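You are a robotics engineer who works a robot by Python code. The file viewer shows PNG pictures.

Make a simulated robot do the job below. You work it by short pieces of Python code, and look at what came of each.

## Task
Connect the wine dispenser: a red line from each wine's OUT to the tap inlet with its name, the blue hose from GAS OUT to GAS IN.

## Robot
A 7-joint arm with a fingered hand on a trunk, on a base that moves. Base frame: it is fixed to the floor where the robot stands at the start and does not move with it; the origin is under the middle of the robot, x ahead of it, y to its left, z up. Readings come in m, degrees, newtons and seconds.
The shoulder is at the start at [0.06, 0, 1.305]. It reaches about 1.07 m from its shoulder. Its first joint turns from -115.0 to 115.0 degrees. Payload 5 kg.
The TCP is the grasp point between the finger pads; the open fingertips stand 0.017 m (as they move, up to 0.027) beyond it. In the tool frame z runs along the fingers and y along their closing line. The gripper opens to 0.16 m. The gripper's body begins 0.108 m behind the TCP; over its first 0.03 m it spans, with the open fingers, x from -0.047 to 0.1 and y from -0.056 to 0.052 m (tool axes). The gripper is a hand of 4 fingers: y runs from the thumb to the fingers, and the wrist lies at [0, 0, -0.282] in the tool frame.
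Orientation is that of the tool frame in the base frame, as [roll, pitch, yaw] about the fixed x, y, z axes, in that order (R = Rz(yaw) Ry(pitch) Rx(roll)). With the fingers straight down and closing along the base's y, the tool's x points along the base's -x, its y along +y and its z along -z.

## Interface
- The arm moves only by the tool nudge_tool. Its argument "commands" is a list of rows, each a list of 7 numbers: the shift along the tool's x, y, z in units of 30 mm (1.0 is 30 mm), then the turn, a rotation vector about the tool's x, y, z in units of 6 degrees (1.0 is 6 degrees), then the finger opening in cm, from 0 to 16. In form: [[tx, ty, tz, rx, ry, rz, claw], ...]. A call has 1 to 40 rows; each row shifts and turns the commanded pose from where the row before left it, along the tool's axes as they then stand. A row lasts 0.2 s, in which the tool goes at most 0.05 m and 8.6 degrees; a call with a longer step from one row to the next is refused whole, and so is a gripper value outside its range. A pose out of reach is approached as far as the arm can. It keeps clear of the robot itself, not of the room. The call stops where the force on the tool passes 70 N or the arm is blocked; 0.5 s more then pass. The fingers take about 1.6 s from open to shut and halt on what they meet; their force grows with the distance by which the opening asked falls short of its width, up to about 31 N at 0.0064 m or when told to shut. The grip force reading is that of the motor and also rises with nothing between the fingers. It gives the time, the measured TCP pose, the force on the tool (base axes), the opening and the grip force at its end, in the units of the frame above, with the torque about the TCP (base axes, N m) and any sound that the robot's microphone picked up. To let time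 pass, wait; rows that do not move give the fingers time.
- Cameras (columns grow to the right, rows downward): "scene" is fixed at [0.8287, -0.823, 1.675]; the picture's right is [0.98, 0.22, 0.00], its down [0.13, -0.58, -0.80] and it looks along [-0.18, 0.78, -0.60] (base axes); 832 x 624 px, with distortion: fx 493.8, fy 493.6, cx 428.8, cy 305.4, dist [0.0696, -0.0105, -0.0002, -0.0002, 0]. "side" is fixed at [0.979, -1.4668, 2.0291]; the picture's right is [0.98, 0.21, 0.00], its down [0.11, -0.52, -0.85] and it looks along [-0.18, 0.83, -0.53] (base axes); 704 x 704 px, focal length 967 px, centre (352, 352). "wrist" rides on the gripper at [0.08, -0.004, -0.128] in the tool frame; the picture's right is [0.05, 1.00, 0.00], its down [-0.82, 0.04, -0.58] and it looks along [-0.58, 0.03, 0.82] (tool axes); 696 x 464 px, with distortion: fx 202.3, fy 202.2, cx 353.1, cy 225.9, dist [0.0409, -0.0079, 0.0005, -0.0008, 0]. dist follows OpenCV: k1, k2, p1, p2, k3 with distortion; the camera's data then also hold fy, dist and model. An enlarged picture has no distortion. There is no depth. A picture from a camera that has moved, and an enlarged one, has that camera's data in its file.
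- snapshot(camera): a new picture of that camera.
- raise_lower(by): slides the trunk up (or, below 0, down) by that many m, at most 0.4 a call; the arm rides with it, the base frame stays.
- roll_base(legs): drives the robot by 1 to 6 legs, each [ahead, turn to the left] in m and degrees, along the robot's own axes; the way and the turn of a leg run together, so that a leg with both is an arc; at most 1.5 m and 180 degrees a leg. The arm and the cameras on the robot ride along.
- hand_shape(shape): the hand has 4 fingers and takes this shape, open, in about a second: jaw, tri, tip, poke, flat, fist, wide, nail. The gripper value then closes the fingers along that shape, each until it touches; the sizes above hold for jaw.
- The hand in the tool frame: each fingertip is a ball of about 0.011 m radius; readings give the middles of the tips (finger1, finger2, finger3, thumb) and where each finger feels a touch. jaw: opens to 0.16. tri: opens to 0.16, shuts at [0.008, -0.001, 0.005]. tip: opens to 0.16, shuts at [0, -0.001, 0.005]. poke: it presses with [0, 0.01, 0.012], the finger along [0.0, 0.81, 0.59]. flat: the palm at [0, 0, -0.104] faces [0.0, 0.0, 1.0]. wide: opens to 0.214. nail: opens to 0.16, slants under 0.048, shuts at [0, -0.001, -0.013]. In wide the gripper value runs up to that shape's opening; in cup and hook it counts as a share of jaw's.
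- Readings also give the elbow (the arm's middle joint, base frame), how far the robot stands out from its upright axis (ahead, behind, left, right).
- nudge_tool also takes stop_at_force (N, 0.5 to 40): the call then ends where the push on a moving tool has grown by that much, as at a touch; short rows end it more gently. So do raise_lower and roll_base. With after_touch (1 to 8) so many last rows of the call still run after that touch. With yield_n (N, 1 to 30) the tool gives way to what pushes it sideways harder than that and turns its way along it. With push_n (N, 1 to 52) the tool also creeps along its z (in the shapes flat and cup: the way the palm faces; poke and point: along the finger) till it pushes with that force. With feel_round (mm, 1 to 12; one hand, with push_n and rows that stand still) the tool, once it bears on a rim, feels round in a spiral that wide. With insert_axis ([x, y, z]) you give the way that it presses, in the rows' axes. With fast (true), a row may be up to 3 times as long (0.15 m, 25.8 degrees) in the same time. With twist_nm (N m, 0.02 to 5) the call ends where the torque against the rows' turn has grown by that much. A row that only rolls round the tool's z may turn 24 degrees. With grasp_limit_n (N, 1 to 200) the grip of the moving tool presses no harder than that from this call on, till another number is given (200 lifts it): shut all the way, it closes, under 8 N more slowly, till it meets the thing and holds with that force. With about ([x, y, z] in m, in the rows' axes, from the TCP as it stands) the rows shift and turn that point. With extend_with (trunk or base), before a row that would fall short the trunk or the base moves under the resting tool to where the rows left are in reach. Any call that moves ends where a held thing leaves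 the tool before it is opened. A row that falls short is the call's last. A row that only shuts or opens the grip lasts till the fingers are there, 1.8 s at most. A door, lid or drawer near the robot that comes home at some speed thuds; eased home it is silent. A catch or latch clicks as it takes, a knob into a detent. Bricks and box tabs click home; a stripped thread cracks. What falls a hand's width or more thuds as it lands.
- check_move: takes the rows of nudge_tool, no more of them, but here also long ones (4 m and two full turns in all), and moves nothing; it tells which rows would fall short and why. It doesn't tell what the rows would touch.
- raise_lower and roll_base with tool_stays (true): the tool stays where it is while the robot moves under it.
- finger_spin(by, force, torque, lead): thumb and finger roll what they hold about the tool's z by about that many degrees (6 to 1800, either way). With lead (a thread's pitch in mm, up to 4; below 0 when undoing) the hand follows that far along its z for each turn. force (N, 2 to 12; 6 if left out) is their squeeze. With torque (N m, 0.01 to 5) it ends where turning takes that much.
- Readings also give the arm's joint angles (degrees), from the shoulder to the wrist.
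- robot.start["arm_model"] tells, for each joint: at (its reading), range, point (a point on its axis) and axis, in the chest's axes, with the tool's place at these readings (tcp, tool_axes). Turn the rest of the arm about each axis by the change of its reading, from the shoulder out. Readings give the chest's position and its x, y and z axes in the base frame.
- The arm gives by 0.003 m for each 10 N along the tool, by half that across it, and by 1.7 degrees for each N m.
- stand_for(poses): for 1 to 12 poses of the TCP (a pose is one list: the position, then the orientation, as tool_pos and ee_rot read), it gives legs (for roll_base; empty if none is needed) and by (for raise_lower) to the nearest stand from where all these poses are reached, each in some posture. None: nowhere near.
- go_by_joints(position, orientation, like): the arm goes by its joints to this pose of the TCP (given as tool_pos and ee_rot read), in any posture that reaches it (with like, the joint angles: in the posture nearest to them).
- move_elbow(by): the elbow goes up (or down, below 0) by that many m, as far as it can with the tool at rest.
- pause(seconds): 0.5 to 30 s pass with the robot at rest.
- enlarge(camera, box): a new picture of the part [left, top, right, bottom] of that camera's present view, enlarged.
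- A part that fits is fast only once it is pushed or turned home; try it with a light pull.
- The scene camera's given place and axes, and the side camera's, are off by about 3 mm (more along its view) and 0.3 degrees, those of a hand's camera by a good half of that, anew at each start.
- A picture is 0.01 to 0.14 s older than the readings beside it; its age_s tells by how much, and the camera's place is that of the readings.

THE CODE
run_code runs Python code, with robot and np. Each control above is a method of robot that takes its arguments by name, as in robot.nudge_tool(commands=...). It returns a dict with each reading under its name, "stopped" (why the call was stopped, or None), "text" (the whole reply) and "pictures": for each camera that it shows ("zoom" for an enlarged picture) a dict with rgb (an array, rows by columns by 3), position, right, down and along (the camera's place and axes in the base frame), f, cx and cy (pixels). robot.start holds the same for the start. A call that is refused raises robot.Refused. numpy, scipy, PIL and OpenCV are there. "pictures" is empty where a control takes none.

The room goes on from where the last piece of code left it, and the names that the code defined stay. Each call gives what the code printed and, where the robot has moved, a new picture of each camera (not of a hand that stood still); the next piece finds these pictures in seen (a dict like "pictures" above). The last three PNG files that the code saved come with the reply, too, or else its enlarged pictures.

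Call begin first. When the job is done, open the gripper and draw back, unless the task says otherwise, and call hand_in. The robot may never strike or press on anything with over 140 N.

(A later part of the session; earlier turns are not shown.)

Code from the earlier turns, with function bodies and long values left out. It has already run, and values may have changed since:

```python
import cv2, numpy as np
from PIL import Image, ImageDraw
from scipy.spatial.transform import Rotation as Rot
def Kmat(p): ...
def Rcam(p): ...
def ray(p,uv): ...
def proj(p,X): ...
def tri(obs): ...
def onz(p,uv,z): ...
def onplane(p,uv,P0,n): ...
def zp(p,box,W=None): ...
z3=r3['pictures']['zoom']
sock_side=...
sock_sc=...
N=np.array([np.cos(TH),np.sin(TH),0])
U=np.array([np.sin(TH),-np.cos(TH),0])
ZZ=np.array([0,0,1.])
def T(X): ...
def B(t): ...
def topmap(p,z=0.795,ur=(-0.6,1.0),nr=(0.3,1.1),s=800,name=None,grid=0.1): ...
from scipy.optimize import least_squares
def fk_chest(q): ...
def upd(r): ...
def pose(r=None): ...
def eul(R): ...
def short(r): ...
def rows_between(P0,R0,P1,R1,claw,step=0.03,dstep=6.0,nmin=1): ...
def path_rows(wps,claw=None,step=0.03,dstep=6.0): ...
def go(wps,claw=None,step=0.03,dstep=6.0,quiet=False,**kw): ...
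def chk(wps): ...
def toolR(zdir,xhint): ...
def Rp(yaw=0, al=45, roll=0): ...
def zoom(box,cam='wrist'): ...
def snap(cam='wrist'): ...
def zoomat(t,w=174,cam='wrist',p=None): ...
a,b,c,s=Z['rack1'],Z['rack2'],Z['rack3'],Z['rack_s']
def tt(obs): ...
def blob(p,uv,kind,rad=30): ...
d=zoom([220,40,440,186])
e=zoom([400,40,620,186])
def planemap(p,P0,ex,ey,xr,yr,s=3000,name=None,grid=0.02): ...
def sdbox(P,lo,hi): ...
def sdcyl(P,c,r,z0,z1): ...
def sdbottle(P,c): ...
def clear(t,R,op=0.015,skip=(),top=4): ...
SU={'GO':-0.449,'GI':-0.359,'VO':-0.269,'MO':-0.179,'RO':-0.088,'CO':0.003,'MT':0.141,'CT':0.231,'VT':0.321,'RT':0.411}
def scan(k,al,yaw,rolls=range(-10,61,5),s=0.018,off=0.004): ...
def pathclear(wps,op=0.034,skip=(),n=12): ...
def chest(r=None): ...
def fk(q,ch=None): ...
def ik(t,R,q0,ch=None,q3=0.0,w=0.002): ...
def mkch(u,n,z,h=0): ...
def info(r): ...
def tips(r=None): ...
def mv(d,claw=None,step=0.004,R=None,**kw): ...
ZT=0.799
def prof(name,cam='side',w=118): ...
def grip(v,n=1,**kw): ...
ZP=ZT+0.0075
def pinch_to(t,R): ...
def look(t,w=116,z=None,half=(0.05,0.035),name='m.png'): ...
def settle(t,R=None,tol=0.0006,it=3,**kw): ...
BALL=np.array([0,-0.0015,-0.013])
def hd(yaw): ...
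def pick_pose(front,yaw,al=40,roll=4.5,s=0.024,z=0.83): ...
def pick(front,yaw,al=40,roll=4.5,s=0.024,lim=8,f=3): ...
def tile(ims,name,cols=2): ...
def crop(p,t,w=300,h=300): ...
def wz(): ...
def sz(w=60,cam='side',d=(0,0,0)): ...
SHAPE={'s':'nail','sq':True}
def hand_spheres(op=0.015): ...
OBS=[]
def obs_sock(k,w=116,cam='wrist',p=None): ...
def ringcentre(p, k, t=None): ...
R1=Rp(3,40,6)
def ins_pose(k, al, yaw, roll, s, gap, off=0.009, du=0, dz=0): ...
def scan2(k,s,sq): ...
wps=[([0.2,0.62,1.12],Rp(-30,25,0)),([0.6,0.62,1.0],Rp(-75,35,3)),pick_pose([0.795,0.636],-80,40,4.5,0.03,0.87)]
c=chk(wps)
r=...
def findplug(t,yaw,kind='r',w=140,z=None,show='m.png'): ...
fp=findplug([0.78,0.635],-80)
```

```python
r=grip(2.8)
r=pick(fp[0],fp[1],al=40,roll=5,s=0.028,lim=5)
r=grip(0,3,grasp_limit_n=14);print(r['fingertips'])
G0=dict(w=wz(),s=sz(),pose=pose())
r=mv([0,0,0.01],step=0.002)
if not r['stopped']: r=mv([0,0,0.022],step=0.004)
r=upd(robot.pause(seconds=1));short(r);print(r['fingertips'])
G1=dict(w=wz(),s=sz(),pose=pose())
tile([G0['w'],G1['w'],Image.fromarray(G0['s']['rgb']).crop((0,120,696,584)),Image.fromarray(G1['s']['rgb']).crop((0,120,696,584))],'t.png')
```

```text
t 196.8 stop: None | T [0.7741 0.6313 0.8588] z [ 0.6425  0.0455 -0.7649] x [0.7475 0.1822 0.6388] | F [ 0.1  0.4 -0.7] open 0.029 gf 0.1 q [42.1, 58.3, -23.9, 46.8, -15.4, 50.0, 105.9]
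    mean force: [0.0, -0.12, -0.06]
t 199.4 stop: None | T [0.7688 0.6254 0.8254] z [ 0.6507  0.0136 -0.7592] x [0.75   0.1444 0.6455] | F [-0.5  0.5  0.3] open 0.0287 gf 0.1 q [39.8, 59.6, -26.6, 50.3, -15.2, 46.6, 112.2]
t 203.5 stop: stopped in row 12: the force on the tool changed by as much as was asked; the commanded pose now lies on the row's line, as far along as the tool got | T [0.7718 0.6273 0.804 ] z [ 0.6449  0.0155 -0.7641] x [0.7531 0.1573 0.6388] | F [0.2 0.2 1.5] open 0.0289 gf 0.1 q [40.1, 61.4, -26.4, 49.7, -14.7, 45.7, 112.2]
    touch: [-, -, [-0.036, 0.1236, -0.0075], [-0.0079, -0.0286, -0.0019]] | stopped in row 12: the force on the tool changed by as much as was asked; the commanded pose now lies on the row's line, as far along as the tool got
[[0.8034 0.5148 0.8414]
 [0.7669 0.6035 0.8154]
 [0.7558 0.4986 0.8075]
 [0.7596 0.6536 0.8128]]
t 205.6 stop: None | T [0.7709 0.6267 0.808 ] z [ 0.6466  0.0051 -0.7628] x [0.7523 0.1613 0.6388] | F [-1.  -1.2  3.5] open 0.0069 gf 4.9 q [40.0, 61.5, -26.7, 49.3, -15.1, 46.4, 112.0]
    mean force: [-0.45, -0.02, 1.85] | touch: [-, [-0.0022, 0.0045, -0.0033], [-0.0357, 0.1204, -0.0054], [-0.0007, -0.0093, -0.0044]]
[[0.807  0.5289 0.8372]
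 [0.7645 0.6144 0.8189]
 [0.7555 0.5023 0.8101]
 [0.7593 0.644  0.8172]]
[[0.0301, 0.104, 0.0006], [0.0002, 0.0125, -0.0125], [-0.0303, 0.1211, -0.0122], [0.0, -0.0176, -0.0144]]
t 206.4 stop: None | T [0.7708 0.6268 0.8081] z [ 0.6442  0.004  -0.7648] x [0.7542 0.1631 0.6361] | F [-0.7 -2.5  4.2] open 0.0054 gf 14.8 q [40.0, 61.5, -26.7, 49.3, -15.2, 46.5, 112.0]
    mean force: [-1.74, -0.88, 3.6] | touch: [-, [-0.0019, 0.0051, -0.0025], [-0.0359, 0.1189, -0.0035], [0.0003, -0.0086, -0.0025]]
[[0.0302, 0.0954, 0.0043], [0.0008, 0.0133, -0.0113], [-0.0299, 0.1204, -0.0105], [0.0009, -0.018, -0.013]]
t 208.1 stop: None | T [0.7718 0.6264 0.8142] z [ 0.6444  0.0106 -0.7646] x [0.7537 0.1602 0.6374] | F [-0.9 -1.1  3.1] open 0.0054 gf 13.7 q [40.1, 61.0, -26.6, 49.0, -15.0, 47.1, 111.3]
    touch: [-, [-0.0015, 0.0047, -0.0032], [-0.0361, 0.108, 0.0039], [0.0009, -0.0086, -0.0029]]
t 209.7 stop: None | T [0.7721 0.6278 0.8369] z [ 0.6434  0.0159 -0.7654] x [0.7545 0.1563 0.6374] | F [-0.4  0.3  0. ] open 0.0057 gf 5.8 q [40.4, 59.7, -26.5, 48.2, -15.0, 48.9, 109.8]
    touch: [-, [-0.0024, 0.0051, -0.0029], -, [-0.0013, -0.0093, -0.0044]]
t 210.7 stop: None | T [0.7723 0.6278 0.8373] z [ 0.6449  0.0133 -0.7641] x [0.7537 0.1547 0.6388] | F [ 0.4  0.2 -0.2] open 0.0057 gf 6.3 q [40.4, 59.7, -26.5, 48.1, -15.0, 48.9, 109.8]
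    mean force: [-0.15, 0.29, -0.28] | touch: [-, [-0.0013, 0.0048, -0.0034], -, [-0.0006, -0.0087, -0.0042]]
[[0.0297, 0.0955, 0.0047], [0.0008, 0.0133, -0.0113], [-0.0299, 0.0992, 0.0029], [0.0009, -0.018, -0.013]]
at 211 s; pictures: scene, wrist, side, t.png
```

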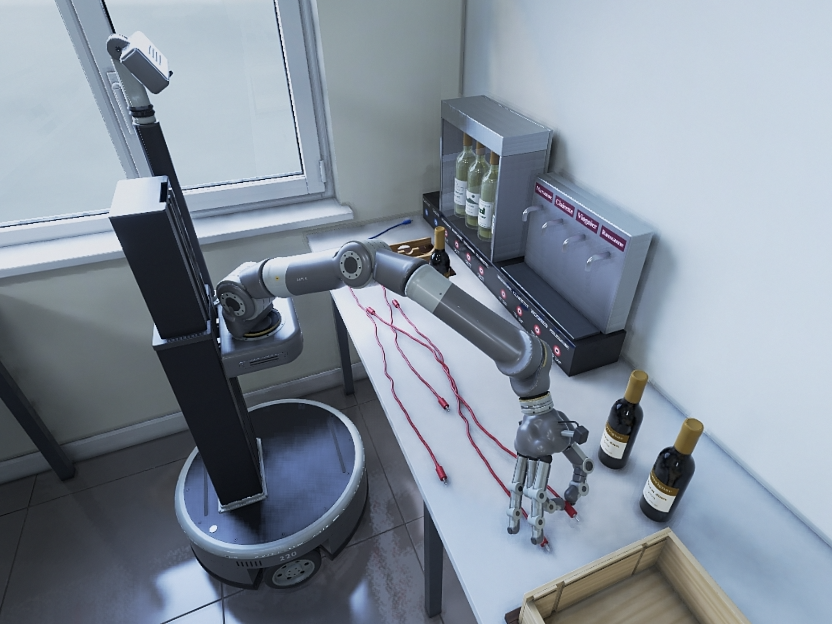

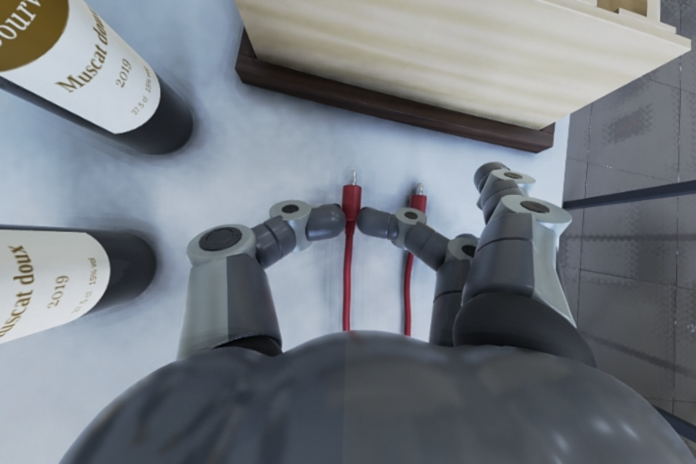

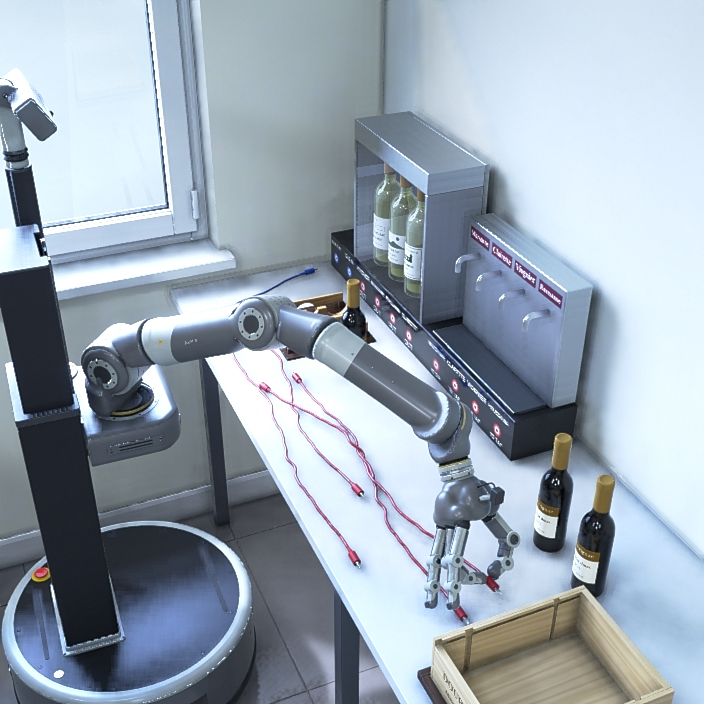

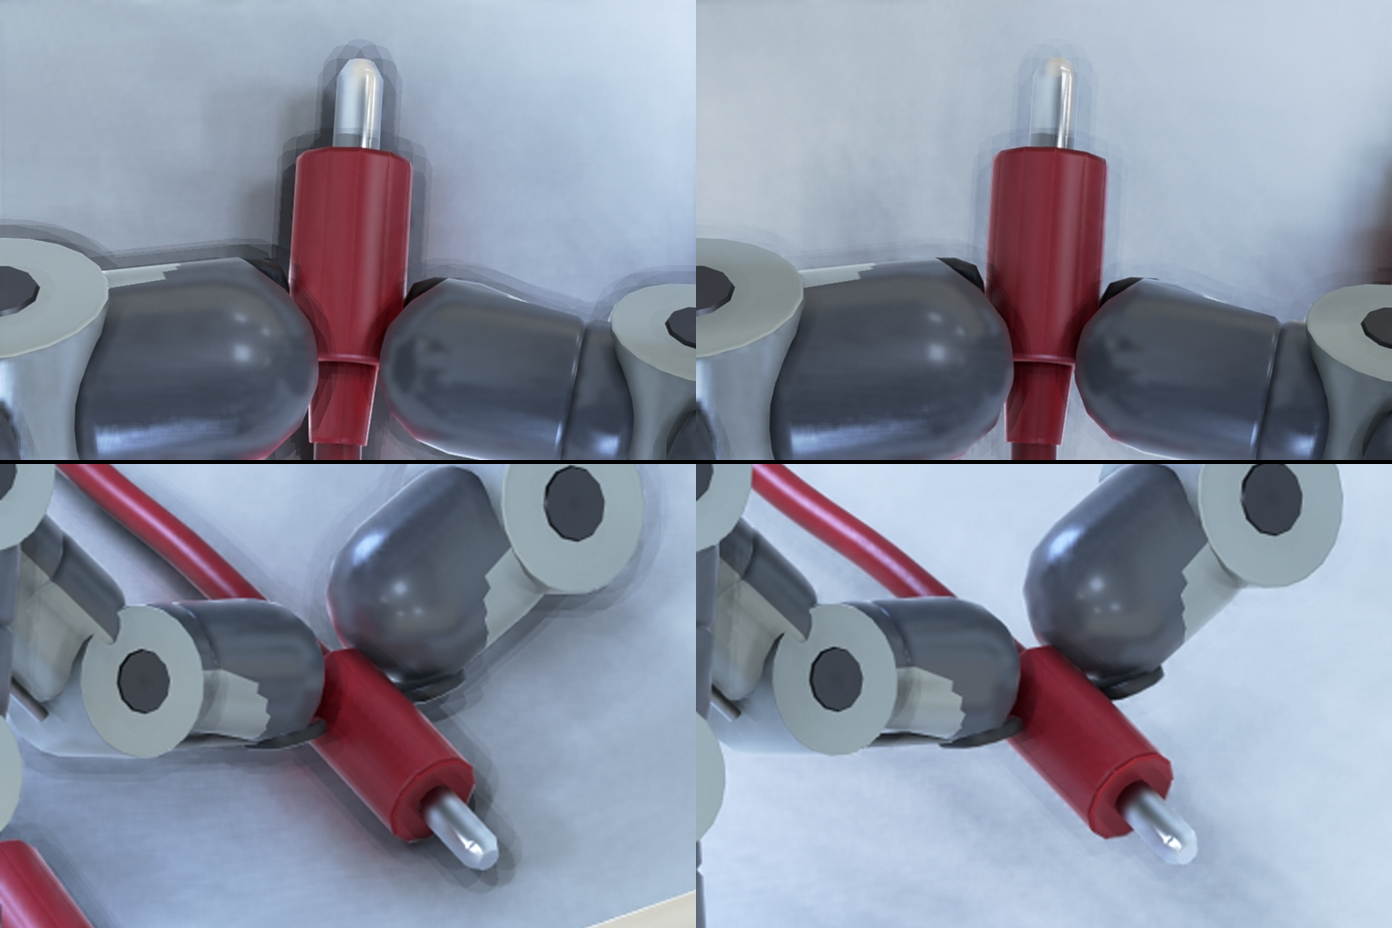

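```python
def inhand_from_table(G,tip,front,z=ZT+0.0072):
    P,R=G['pose'];a=onz(G['w'],tip,z);b=onz(G['w'],front,z)
    return R.T@(a-P),R.T@(b-P)
def body_axis(p,kind='r',rows=(175,255)):
    I=p['rgb'].astype(float);R_,G_,B_=I[...,0],I[...,1],I[...,2]
    c=(B_-R_)/(B_+R_+30) if kind=='b' else (R_-G_)/(R_+G_+30)
    th=0.3 if kind=='b' else 0.14
    ys=np.arange(*rows);L=[];Rr=[]
    for y in ys:
        xs=np.nonzero(c[y,250:450]>th)[0]+250;L.append(xs.min()-.5);Rr.append(xs.max()+.5)
    kl=np.polyfit(ys,L,1);kr=np.polyfit(ys,Rr,1)
    return kl,kr
kl,kr=body_axis(G0['w']);km=(kl+kr)/2;print(km,np.polyval(km,[58,154,358]),np.polyval(kr-kl,[175,255]))
TIP,FR=inhand_from_table(G0,(np.polyval(km,58),58),(np.polyval(km,154.5),154.5))
AX=(TIP-FR)/np.linalg.norm(TIP-FR)
print(TIP,FR,AX,np.linalg.norm(TIP-FR),'alpha',np.degrees(np.arctan2(AX[2],AX[0])))
def plug_now():
    P,R=pose();return T(P+R@TIP),T(R@AX)
def plug_pose(tip,yaw=0,roll=0,pitch=0):
    # tool pose that puts the pin's end at tip, the plug's axis at heading yaw (pitch up +), hand rolled about the axis
    y=np.array([0,1.,0]);y=y-AX*(y@AX);y/=np.linalg.norm(y)
    Ft=np.array([AX,y,np.cross(AX,y)]).T
    a=B(hd(yaw)*np.cos(np.radians(pitch))+np.array([0,0,np.sin(np.radians(pitch))]));yw=B(hd(yaw-90))
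    yw=Rot.from_rotvec(-a*np.radians(roll)).apply(yw)
    R=np.array([a,yw,np.cross(a,yw)]).T@Ft.T
    return np.array(tip)-T(R@TIP),R
print(plug_now())
SHAPE['sq']=True
wps=[plug_pose([0.72,0.65,0.85],-70,10),plug_pose([0.56,0.70,0.85],-45,10),plug_pose([0.40,0.76,0.845],-15,10),plug_pose([0.325,0.78,0.84],-3,10)]
pathclear(wps,0.006);chk(wps)
```

```text
[ -0.0689 365.6702] [361.6747 355.0615 341.0084] [113.9667 116.0342]
[ 0.0261 -0.0003  0.0242] [ 0.0164 -0.0006  0.016 ] [0.7668 0.0267 0.6413] 0.012720381666641217 alpha 39.90540382108149
(array([0.8076, 0.6324, 0.8355]), array([0.9949, 0.1008, 0.0022]))
clear [(13.2, 'table', 'f3'), (36.2, 'table', 'f3'), (31.2, 'table', 'f3'), (26.2, 'table', 'f3')]
every row is in reach
fingertips at the last pose, as now bent (base frame): [[0.864, 0.106, 0.875], [0.792, 0.153, 0.854], [0.831, 0.071, 0.839], [0.774, 0.178, 0.85]]
at 211 s; pictures: scene, wrist, side
```

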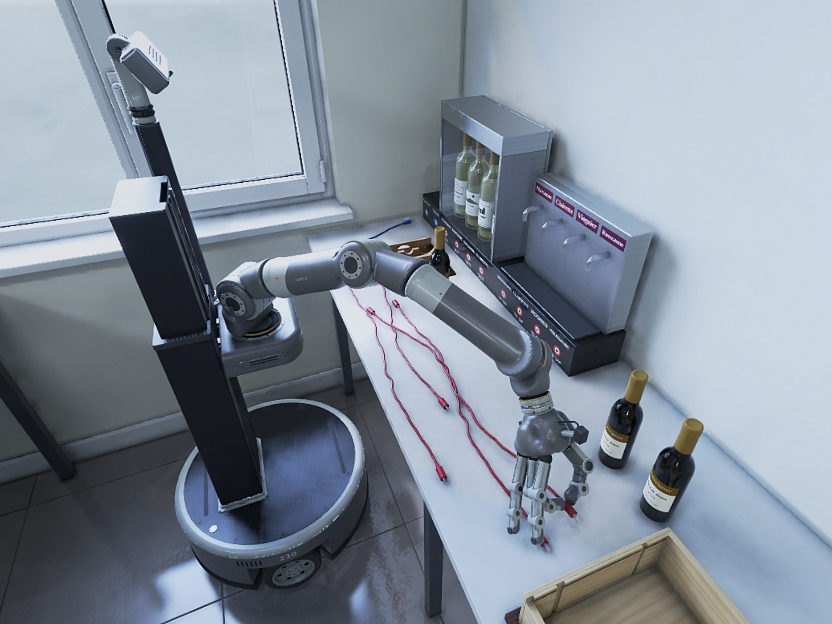

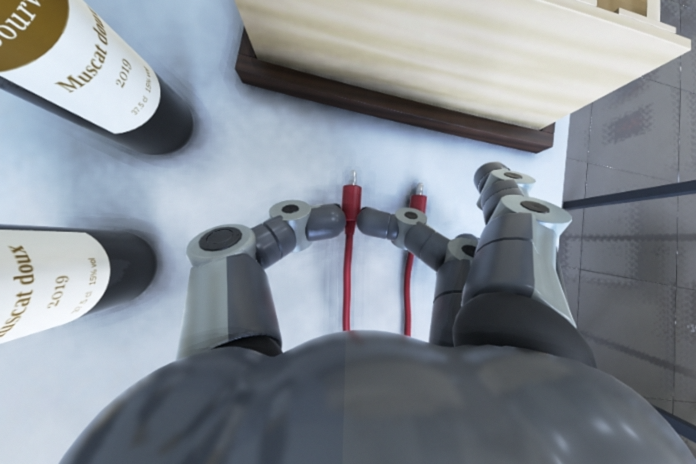

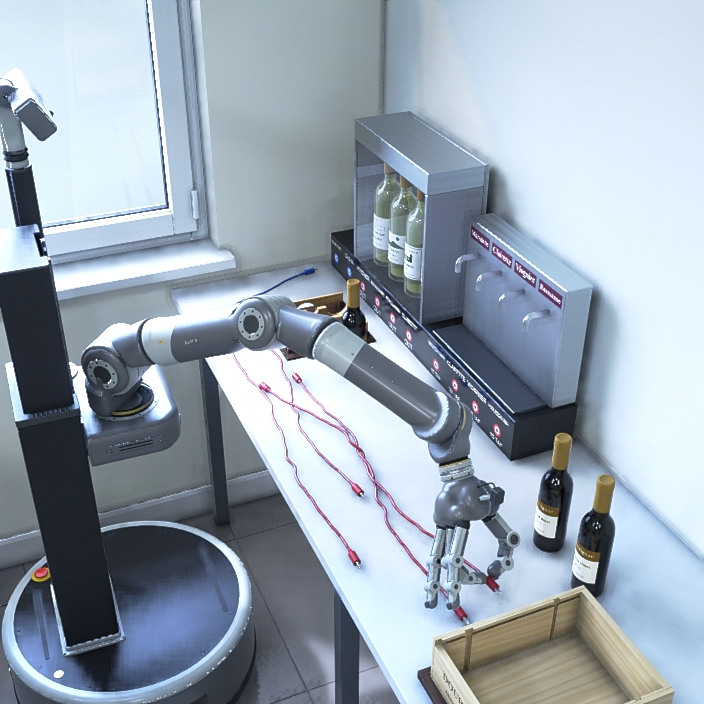

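```python
wps=[plug_pose([0.775,0.68,0.845],-55,10),plug_pose([0.67,0.725,0.845],-20,10),plug_pose([0.52,0.77,0.845],8,10),plug_pose([0.39,0.79,0.84],12,10),plug_pose([0.325,0.80,0.838],-3,10)]
pathclear(wps,0.006);c=chk(wps)
if 'every row' in c['text']:
    r=go(wps,step=0.015,dstep=3);info(r)
    print(plug_now())
    pp,uv=obs_sock('VT');pp2,uv=obs_sock('CT');pp2,uv=obs_sock('RT')
    G2=dict(w=wz(),s=zoomat([0.32,0.83,0.836],70,'side'),pose=pose())
    tile([G2['w'],pp,G2['s']],'t.png')
```

```text
clear [(13.2, 'table', 'f3'), (31.2, 'table', 'f3'), (26.3, 'b2', 'f1'), (26.2, 'table', 'f3'), (24.2, 'table', 'f3')]
every row is in reach
fingertips at the last pose, as now bent (base frame): [[0.881, 0.118, 0.873], [0.808, 0.165, 0.852], [0.847, 0.083, 0.837], [0.79, 0.19, 0.848]]
t 221.1 stop: None | T [0.3225 0.764  0.8389] z [ 0.1423  0.6399 -0.7552] x [-0.093   0.7682  0.6334] | F [ 0.2 -0.6  0.4] open 0.0055 gf 6.4 q [61.0, 25.1, 34.1, 111.5, 5.8, 10.3, 41.2]
    touch: [-, [-0.0031, 0.0049, -0.0021], -, [-0.0014, -0.0089, -0.0027]]
   elbow [0.1656 0.2859 1.281 ] chest [0.0038 0.1157 0.9466] head [0.097, 0.072, 33.8]
(array([0.3232, 0.7996, 0.8371]), array([0.0463, 0.9989, 0.0059]))
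  ring VT [0.3214 0.86   0.8352] dia 27.8 28.1
  ring CT [0.2305 0.86   0.8351] dia 27.8 28.1
  ring RT [0.4126 0.86   0.8356] dia 27.7 27.9
at 222 s; pictures: scene, wrist, side, t.png
```

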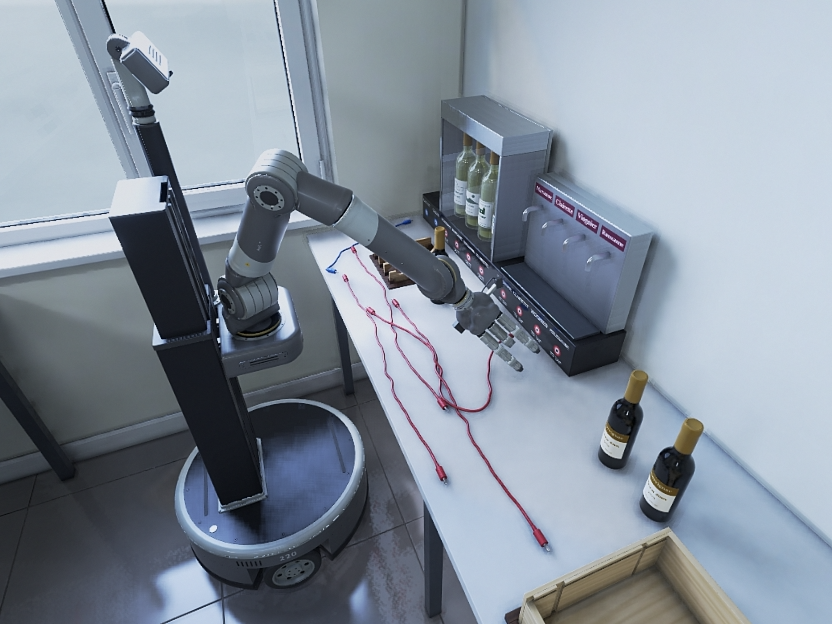

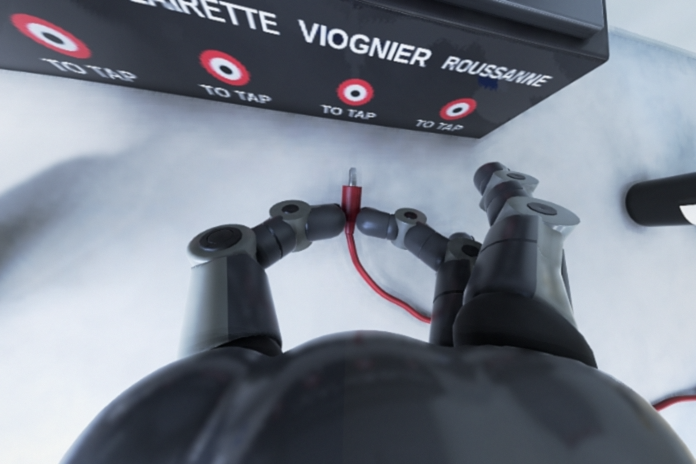

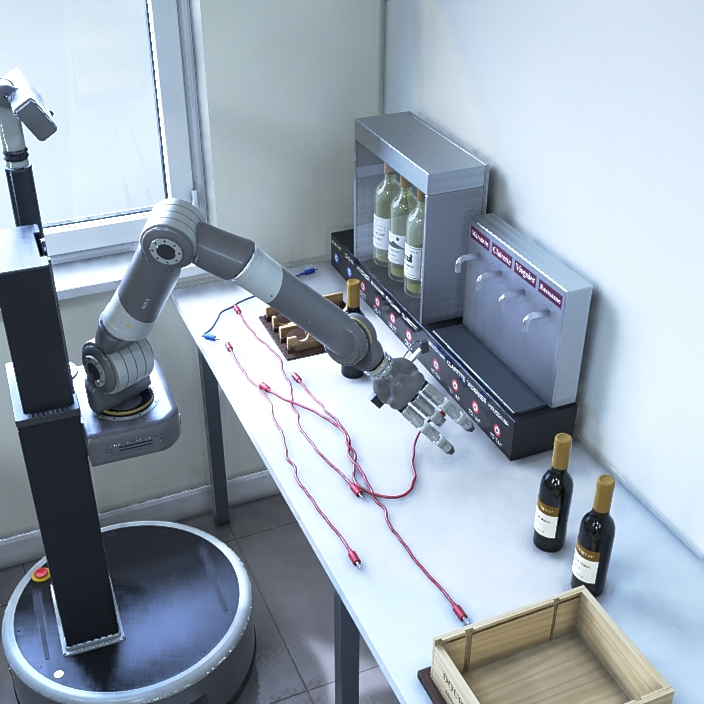

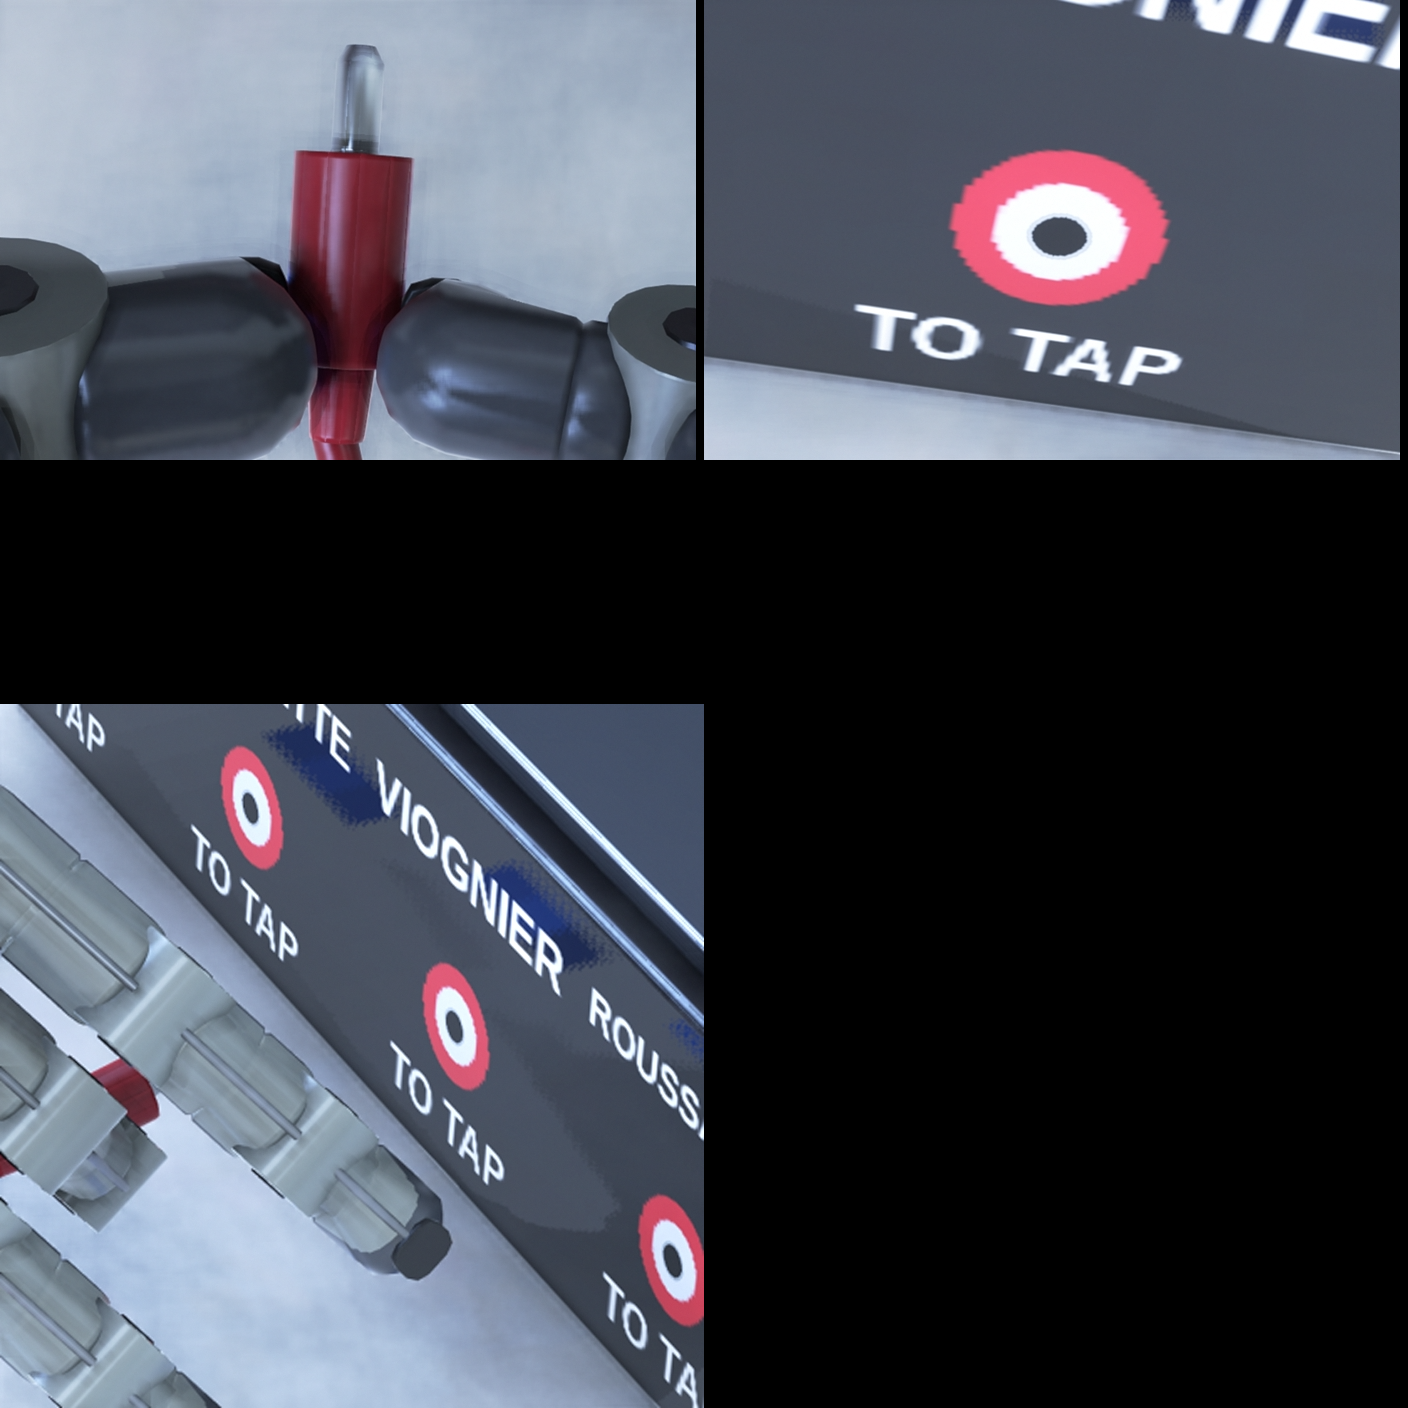

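```python
def chroma(p,kind):
    I=p['rgb'].astype(float);R_,G_,B_=I[...,0],I[...,1],I[...,2]
    return (B_-R_)/(B_+R_+30) if kind=='b' else (R_-G_)/(R_+G_+30)
def outline(p,kind='r',ymax=262):
    c=cv2.GaussianBlur(chroma(p,kind),(0,0),0.6)
    inner=np.median(c[200:250,335:370]);outer=np.median(np.r_[c[170:240,262:280].ravel(),c[170:240,425:440].ravel()])
    th=outer+0.35*(inner-outer)
    m=(c>th).astype(np.uint8);m[ymax:]=0;m[:,:255]=0;m[:,450:]=0
    m=cv2.morphologyEx(m,cv2.MORPH_OPEN,np.ones((3,3),np.uint8))
    n_,lab=cv2.connectedComponents(m);v=lab[200:255,320:385];m=(lab==np.bincount(v[v>0]).argmax()).astype(np.uint8)
    cc=max(cv2.findContours(m,cv2.RETR_EXTERNAL,cv2.CHAIN_APPROX_NONE)[0],key=len)[:,0].astype(float)
    return cc[cc[:,1]<ymax-3]
RB,LB=0.00735,0.026
def prism(fr,ax,ph,rb=RB,L=LB):
    y=np.array([0,1.,0]);y=y-ax*(y@ax);y/=np.linalg.norm(y);w=np.cross(ax,y)
    a=ph+np.arange(12)*np.pi/6;ring=rb*(np.cos(a)[:,None]*y+np.sin(a)[:,None]*w)
    return fr+ring,fr-ax*L+ring
def sd_poly(H,Q):
    A=H;Bv=np.roll(H,-1,0);E=Bv-A;n=np.column_stack([E[:,1],-E[:,0]]);n/=np.linalg.norm(n,axis=1)[:,None]+1e-12
    if ((H.mean(0)-A)*n).sum(1).mean()>0: n=-n
    return ((Q[:,None]-A[None])*n[None]).sum(2).max(1)
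def fit_plug(G,piv,kind='r',a0=(15,25,35,45),draw=None,ymax=262,free=False):
    # piv: (x,z) of a point on the plug's axis in the tool frame (the nail pinch)
    p=G['w'];P,R=G['pose'];Q=outline(p,kind,ymax)
    def model(v):
        al,yw,y0,d,ph,dz=v
        ax=np.array([np.cos(al)*np.cos(yw),np.sin(yw),np.sin(al)*np.cos(yw)])
        o=np.array([piv[0],y0,piv[1]])+dz*np.array([-0.42,0,0.907])
        return o+ax*d,ax,ph
    def f(v):
        fr,ax,ph=model(v);a,b=prism(fr,ax,ph);uv=proj(p,np.vstack([a,b])@R.T+P)
        H=uv[cv2.convexHull(uv.astype(np.float32),returnPoints=False)[:,0]]
        return np.r_[sd_poly(H,Q)+0.5,v[5]*(300 if free else 30000)]
    best=None
    for a_ in a0:
        for ph in (0,0.13,0.26,0.39):
            s=least_squares(f,[np.radians(a_),0.02,-0.001,0.02,ph,0],x_scale=[.1,.1,.001,.001,.1,.001],loss='cauchy',f_scale=0.8,max_nfev=40,diff_step=None)
            if best is None or s.cost<best.cost: best=s
    fr,ax,ph=model(best.x)
    print('alpha %.1f yaw %.1f y0 %.2f d %.2f ph %.0f dz %.2f cost %.1f n %d'%(np.degrees(best.x[0]),np.degrees(best.x[1]),best.x[2]*1e3,best.x[3]*1e3,np.degrees(ph)%30,best.x[5]*1e3,best.cost,len(Q)))
    I=Image.fromarray(p['rgb']).resize((p['rgb'].shape[1]*2,p['rgb'].shape[0]*2),Image.BICUBIC);D=ImageDraw.Draw(I)
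    a,b=prism(fr,ax,ph)
    for ring in (a,b):
        uv=proj(p,ring@R.T+P)*2+0.5;D.line([tuple(x) for x in uv]+[tuple(uv[0])],fill=(255,255,0))
    uv=proj(p,R@(fr+ax*0.013)+P)*2+0.5;D.ellipse([uv[0]-3,uv[1]-3,uv[0]+3,uv[1]+3],outline=(0,255,0))
    return fr,ax,I.crop((480,40,920,900))
piv=(FR-AX*((FR[2]+0.001)/AX[2]))[[0,2]];print(piv)
a_=fit_plug(G0,piv);b_=fit_plug(G1,piv);c_=fit_plug(G2,piv)
fit_plug(G0,piv,free=True);fit_plug(G2,piv,free=True)
tile([a_[2],b_[2],c_[2]],'t.png',3)
topmap(zoom([150,230,370,450],'side'),z=0.805,ur=(-0.55,0.05),nr=(0.35,0.9),s=1200,name='m.png',grid=0.05)
```

```text
[-0.004 -0.001]
alpha 39.9 yaw 1.5 y0 -1.36 d 25.48 ph 2 dz -1.09 cost 23.0 n 308
alpha 39.5 yaw 0.8 y0 -2.06 d 24.23 ph 5 dz 2.35 cost 15.5 n 309
alpha 21.4 yaw 0.9 y0 -3.65 d 24.12 ph 17 dz 2.51 cost 36.4 n 321
alpha 40.0 yaw 1.5 y0 -1.36 d 25.48 ph 2 dz -1.17 cost 20.6 n 308
alpha 20.7 yaw 0.9 y0 -3.52 d 24.08 ph 12 dz 3.15 cost 31.2 n 321
at 223 s; pictures: t.png, m.png
```

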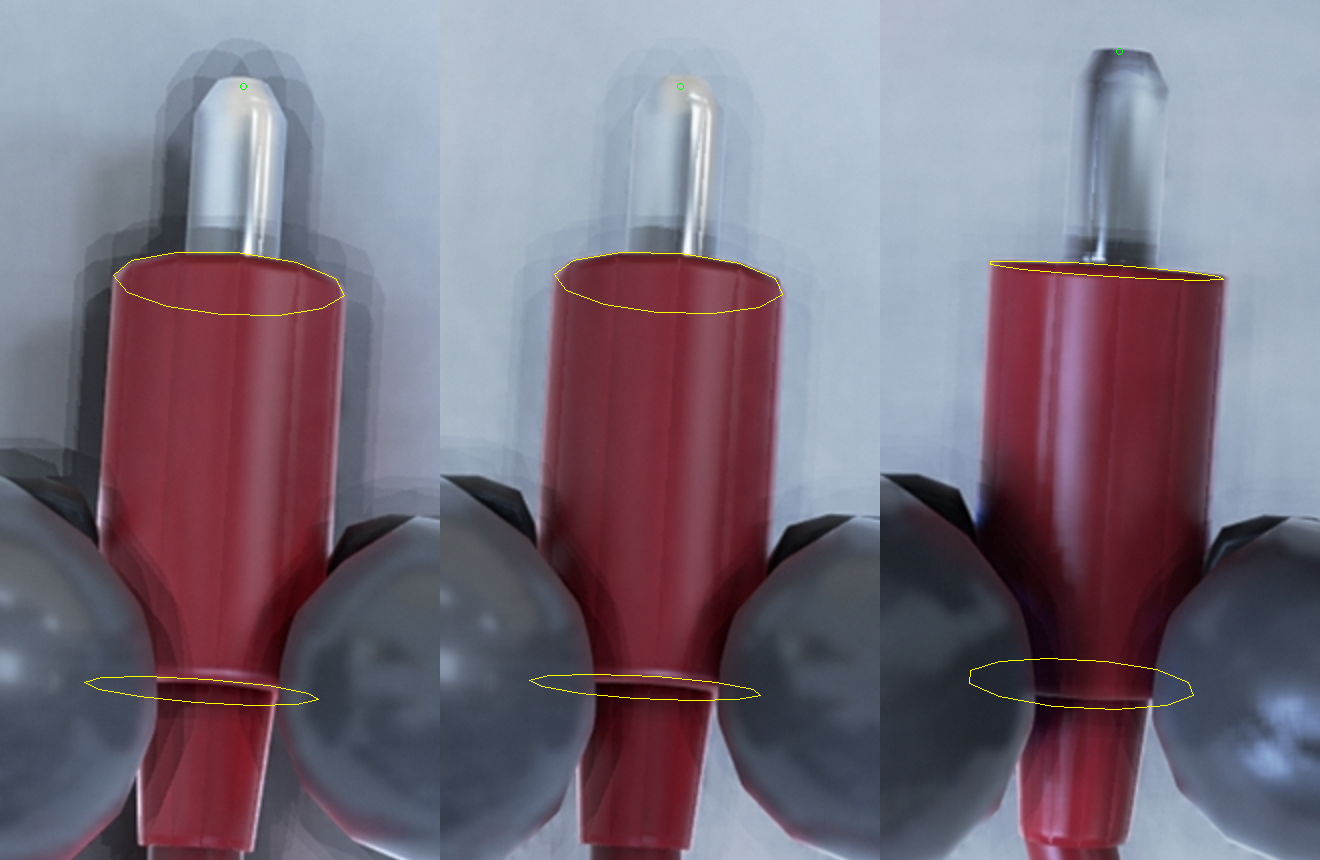

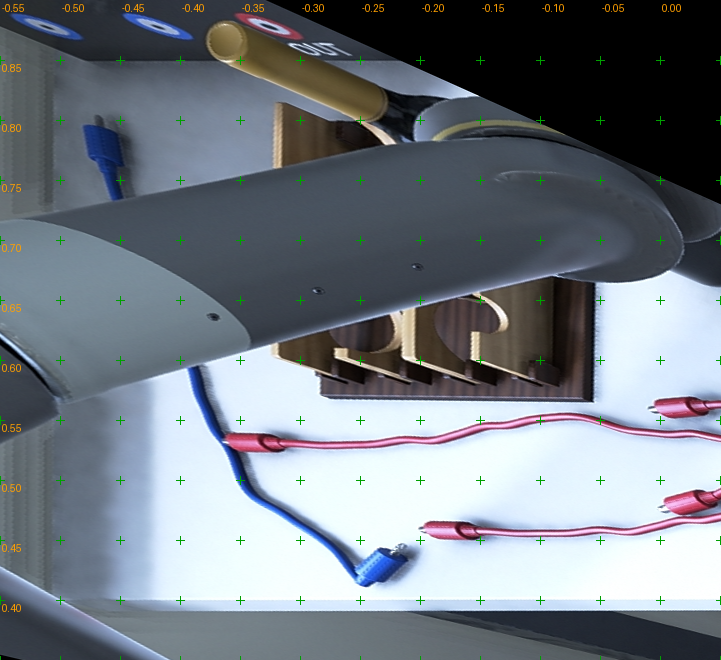

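```python
def bluewatch():
    p=zoom([185,295,255,365],'side')
    c=chroma(p,'b');m=(c>0.35).astype(np.uint8)
    o=cv2.morphologyEx(m,cv2.MORPH_OPEN,cv2.getStructuringElement(cv2.MORPH_ELLIPSE,(31,31)))
    yy,xx=np.nonzero(o)
    if len(xx): print('blue free plug',T(onz(p,(xx.mean(),yy.mean()),ZP)))
    else: print('blue plug not seen')
    return p
r=grip(0,2,grasp_limit_n=200)
bluewatch()
# calibration of the fixed cameras
SU={k:v for k,v in zip(['GO','GI','VO','MO','RO','CO','MT','CT','VT','RT'],[-0.4492,-0.3586,-0.268,-0.1774,-0.0868,0.0038,0.1401,0.2307,0.3213,0.4119])}
def corr(p,v):
    q=dict(p);Rc=Rot.from_rotvec(v[3:]).as_matrix()
    q['position']=np.array(p['position'])+v[:3]
    for k in('right','down','along'): q[k]=Rc@np.array(p[k])
    return q
cs=[];cc_=[]
for k in SU:
    X=B([SU[k],0.86,0.836])
    if k!='VO':
        p=sock_side[k][0];uv=blob(p,sock_side[k][1],'b' if k[0]=='G' else 'r',38);cs.append((p,uv,X))
        cc_.append((z3,blob(z3,sock_sc[k],'b' if k[0]=='G' else 'r',20),X))
P,R=G0['pose']
cs.append((G0['s'],(488,860-464+120),P+R@(a_[0]+a_[1]*0.0133+0.00109*np.array([-0.42,0,0.907]))))
def calib(cs):
    f=lambda v:np.r_[np.concatenate([(proj(corr(p,v),X)-uv)/p['f']*np.linalg.norm(X-p['position'])/0.0004 for p,uv,X in cs]),v[:3]/0.004,v[3:]/0.005]
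    s=least_squares(f,np.zeros(6));print(s.x,(s.fun[:-6]*0.4).round(1));return s.x
CS=calib(cs);CC=calib(cc_)
TIP=c_[0]+c_[1]*0.0133;AX=c_[1];print(plug_now())
t,R=plug_pose([0.322,0.80,0.846],-10,30,10);pathclear([(t,R)],0.006)
r=go([(t,R)],step=0.01,dstep=3)
tp=plug_now()[0];print(tp)
G3=dict(w=wz(),s=corr(zoomat(tp,60,'side'),CS),c=corr(zoomat(tp,70,'scene'),CC),pose=pose())
d_=fit_plug(G3,piv);P,R=pose()
def mark(p,Xs,col=(0,255,0)):
    I=Image.fromarray(p['rgb']);D=ImageDraw.Draw(I)
    for X in Xs:
        uv=proj(p,X);D.ellipse([uv[0]-2,uv[1]-2,uv[0]+2,uv[1]+2],outline=col)
    return I
Xs=[P+R@(d_[0]+d_[1]*q) for q in (0.0133,0,-0.026)]
tile([mark(G3['s'],Xs),mark(G3['c'],Xs)],'t.png')
```

```text
t 223.6 stop: None | T [0.3224 0.764  0.839 ] z [ 0.1413  0.6388 -0.7563] x [-0.0944  0.7692  0.632 ] | F [ 0.4 -0.4 -0.4] open 0.005 gf 13.5 q [61.0, 25.1, 34.0, 111.5, 5.7, 10.4, 41.2]
    mean force: [0.07, -0.1, -0.13] | touch: [-, [-0.0047, 0.0052, -0.0032], -, [-0.002, -0.0082, -0.0017]]
blue free plug [-0.2274  0.4266  0.8065]
[-0.002   0.001   0.0004 -0.0005 -0.0018 -0.0029] [-0.7 -0.6 -0.4 -0.4  0.4  0.3  0.6  1.4  1.1  1.2 -0.7 -1.1 -0.3 -0.6  0.  -0.4  0.4 -0.  -0.5  0.1]
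[ 0.0043 -0.0011 -0.0048  0.002   0.0029  0.0009] [-0.6 -0.6 -0.2 -0.4  0.3  0.2  0.8  1.   1.   1.2 -0.7 -0.8 -0.5 -0.6 -0.1 -0.2  0.1  0.2]
(array([0.3186, 0.7965, 0.8461]), array([-0.0216,  0.9486,  0.3158]))
clear [(22.6, 'table', 'f3')]
t 226.5 stop: None | T [0.3168 0.7645 0.8459] z [ 0.5432  0.4116 -0.7318] x [-0.0385  0.8829  0.4679] | F [ 0.2 -0.2  0. ] open 0.0031 gf 14.5 q [-18.8, 28.6, -43.8, 110.3, -24.5, 14.7, 94.9]
    touch: [-, [-0.0047, 0.0035, -0.0026], -, [-0.0025, -0.0098, -0.0003]]
[0.3212 0.7977 0.8474]
alpha 25.3 yaw 1.8 y0 -1.92 d 25.28 ph 12 dz 2.04 cost 140.4 n 321
at 227 s; pictures: scene, wrist, side, t.png
```

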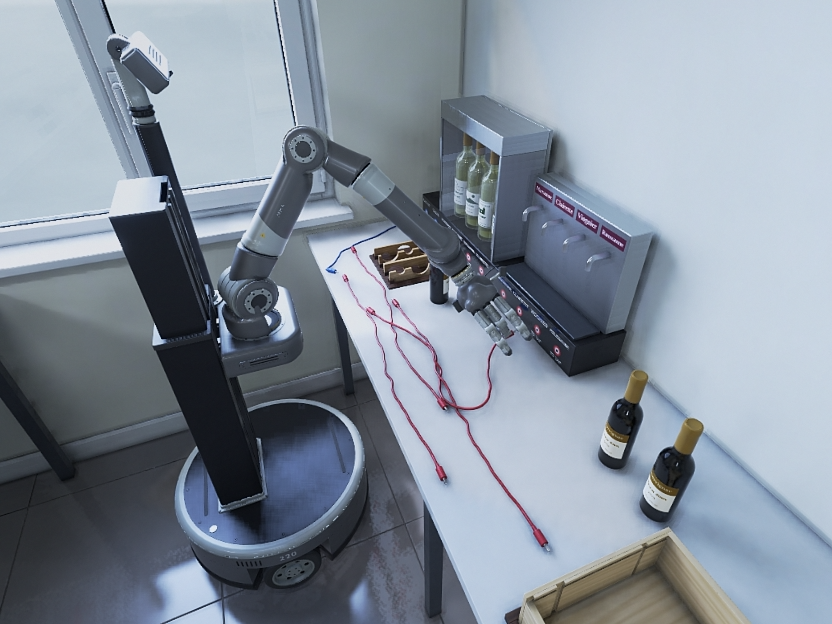

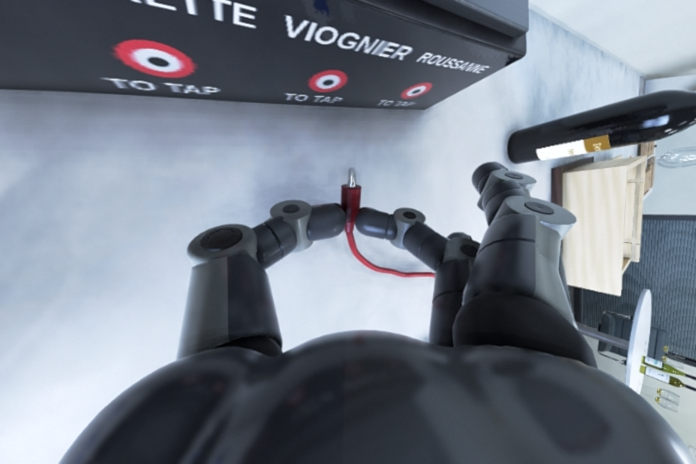

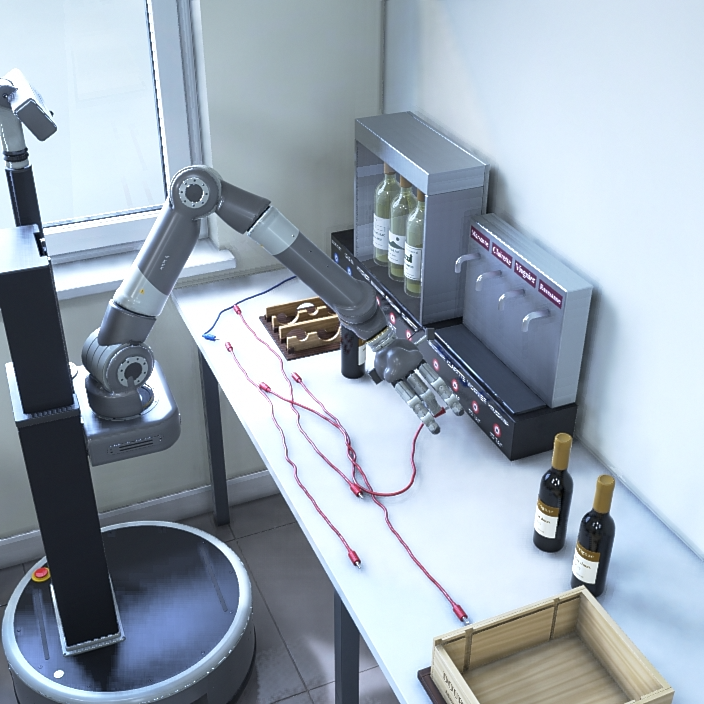

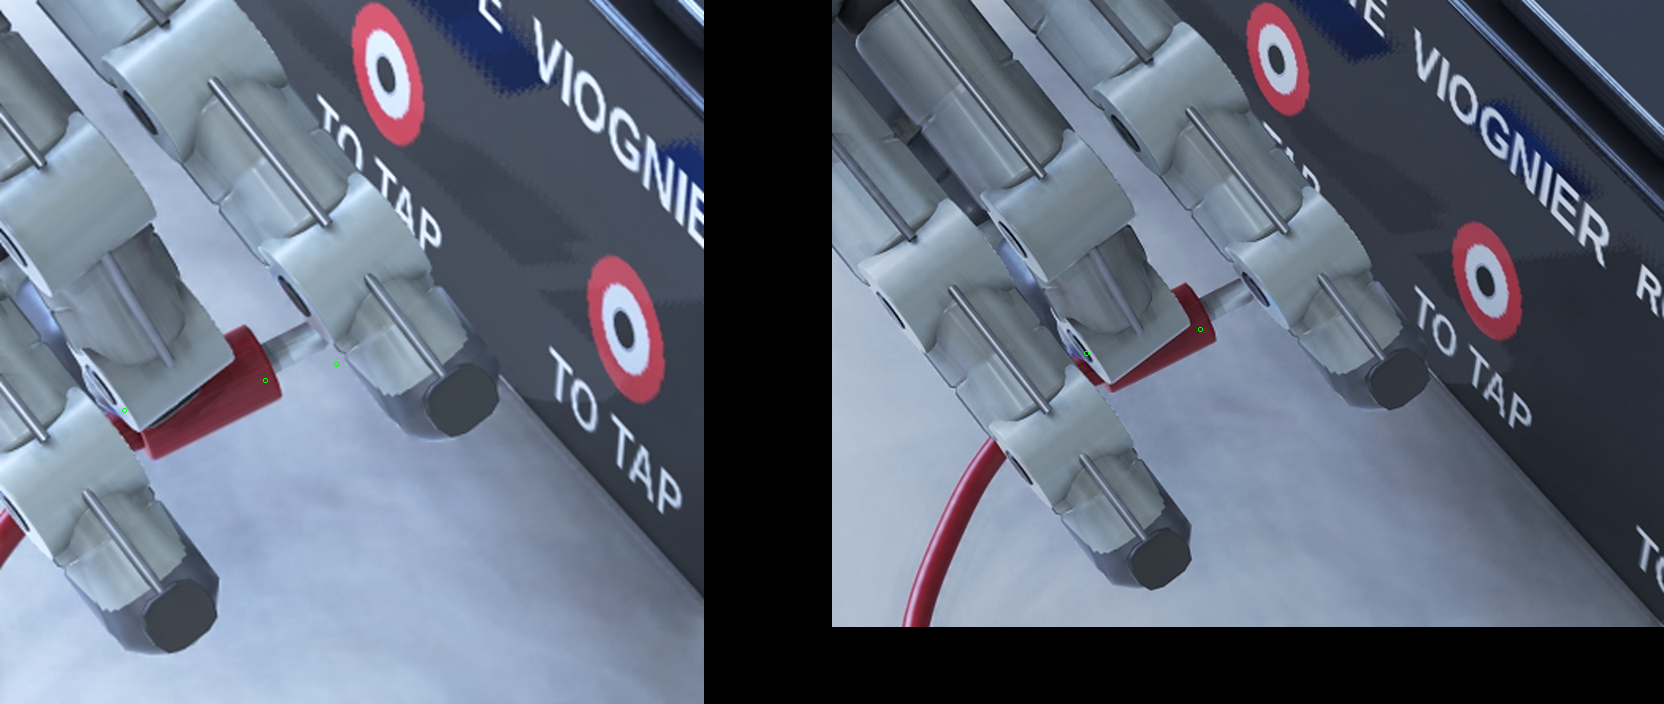

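```python
pp,uv=obs_sock('VT');pp,uv=obs_sock('CT')
for nm,p,ks in (('a',a,('GI','VO','MO','RO','CO')),('d',d,('GO','GI','VO','MO')),('e',e,('MO','RO','CO'))):
    for k in ks:
        uv=ringcentre(p,k)
        if uv is not None: OBS.append((k,'wrist',p,uv,None))
FO=[]
for k in SU:
    if k=='VO': continue
    for cam,p,C in (('side',sock_side[k][0],CS),('scene',z3,CC)):
        uv=ringcentre(corr(p,C),k)
        if uv is not None: FO.append((k,cam,p,uv))
```

```text
ring VT [0.323 0.86  0.837] dia 27.4 27.6
  ring CT [0.2325 0.86   0.8368] dia 27.6 27.7
  ring GI [-0.3593  0.86    0.8348] dia 28.3 31.8
  ring VO [-0.2688  0.86    0.835 ] dia 27.5 29.1
  ring MO [-0.1785  0.86    0.8346] dia 27.5 29.0
  ring RO [-0.0872  0.86    0.8346] dia 27.3 29.3
  ring CO [0.0035 0.86   0.8346] dia 27.6 29.7
  ring GO [-0.4493  0.86    0.8353] dia 28.0 29.2
  ring GI [-0.3589  0.86    0.8355] dia 28.3 29.3
  ring VO [-0.2685  0.86    0.8357] dia 27.6 28.1
  ring MO [-0.1782  0.86    0.8358] dia 27.5 27.7
  ring MO [-0.1782  0.86    0.8358] dia 27.5 27.7
  ring RO [-0.0878  0.86    0.8363] dia 27.3 28.6
  ring CO [0.002  0.86   0.8363] dia 27.7 27.8
  ring GO [-0.4476  0.86    0.8359] dia 28.2 29.9
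  ring GO [-0.4481  0.86    0.8356] dia 29.4 34.1
  ring GI [-0.3578  0.86    0.836 ] dia 28.5 30.6
  ring GI [-0.3585  0.86    0.8359] dia 29.4 35.0
  ring MO [-0.1782  0.86    0.8358] dia 27.7 28.1
  ring MO [-0.1783  0.86    0.8359] dia 28.3 29.8
  ring RO [-0.0883  0.86    0.8366] dia 26.2 28.1
  ring RO [-0.0882  0.86    0.8369] dia 27.8 28.7
  ring CO [0.0014 0.86   0.8359] dia 27.5 27.8
  ring CO [0.0015 0.86   0.8361] dia 27.8 28.9
  ring MT [0.1414 0.86   0.8356] dia 27.3 27.4
  ring MT [0.1416 0.86   0.8358] dia 27.3 28.1
  ring CT [0.2312 0.86   0.8356] dia 27.6 28.2
  ring CT [0.2314 0.86   0.836 ] dia 27.7 29.0
  ring VT [0.3212 0.86   0.8355] dia 27.6 27.9
  ring VT [0.3215 0.86   0.8359] dia 27.5 28.7
  ring RT [0.4111 0.86   0.8354] dia 27.6 27.9
  ring RT [0.4115 0.86   0.8359] dia 27.6 28.5
at 227 s; pictures: 272_zoom.png, 274_zoom.png
```

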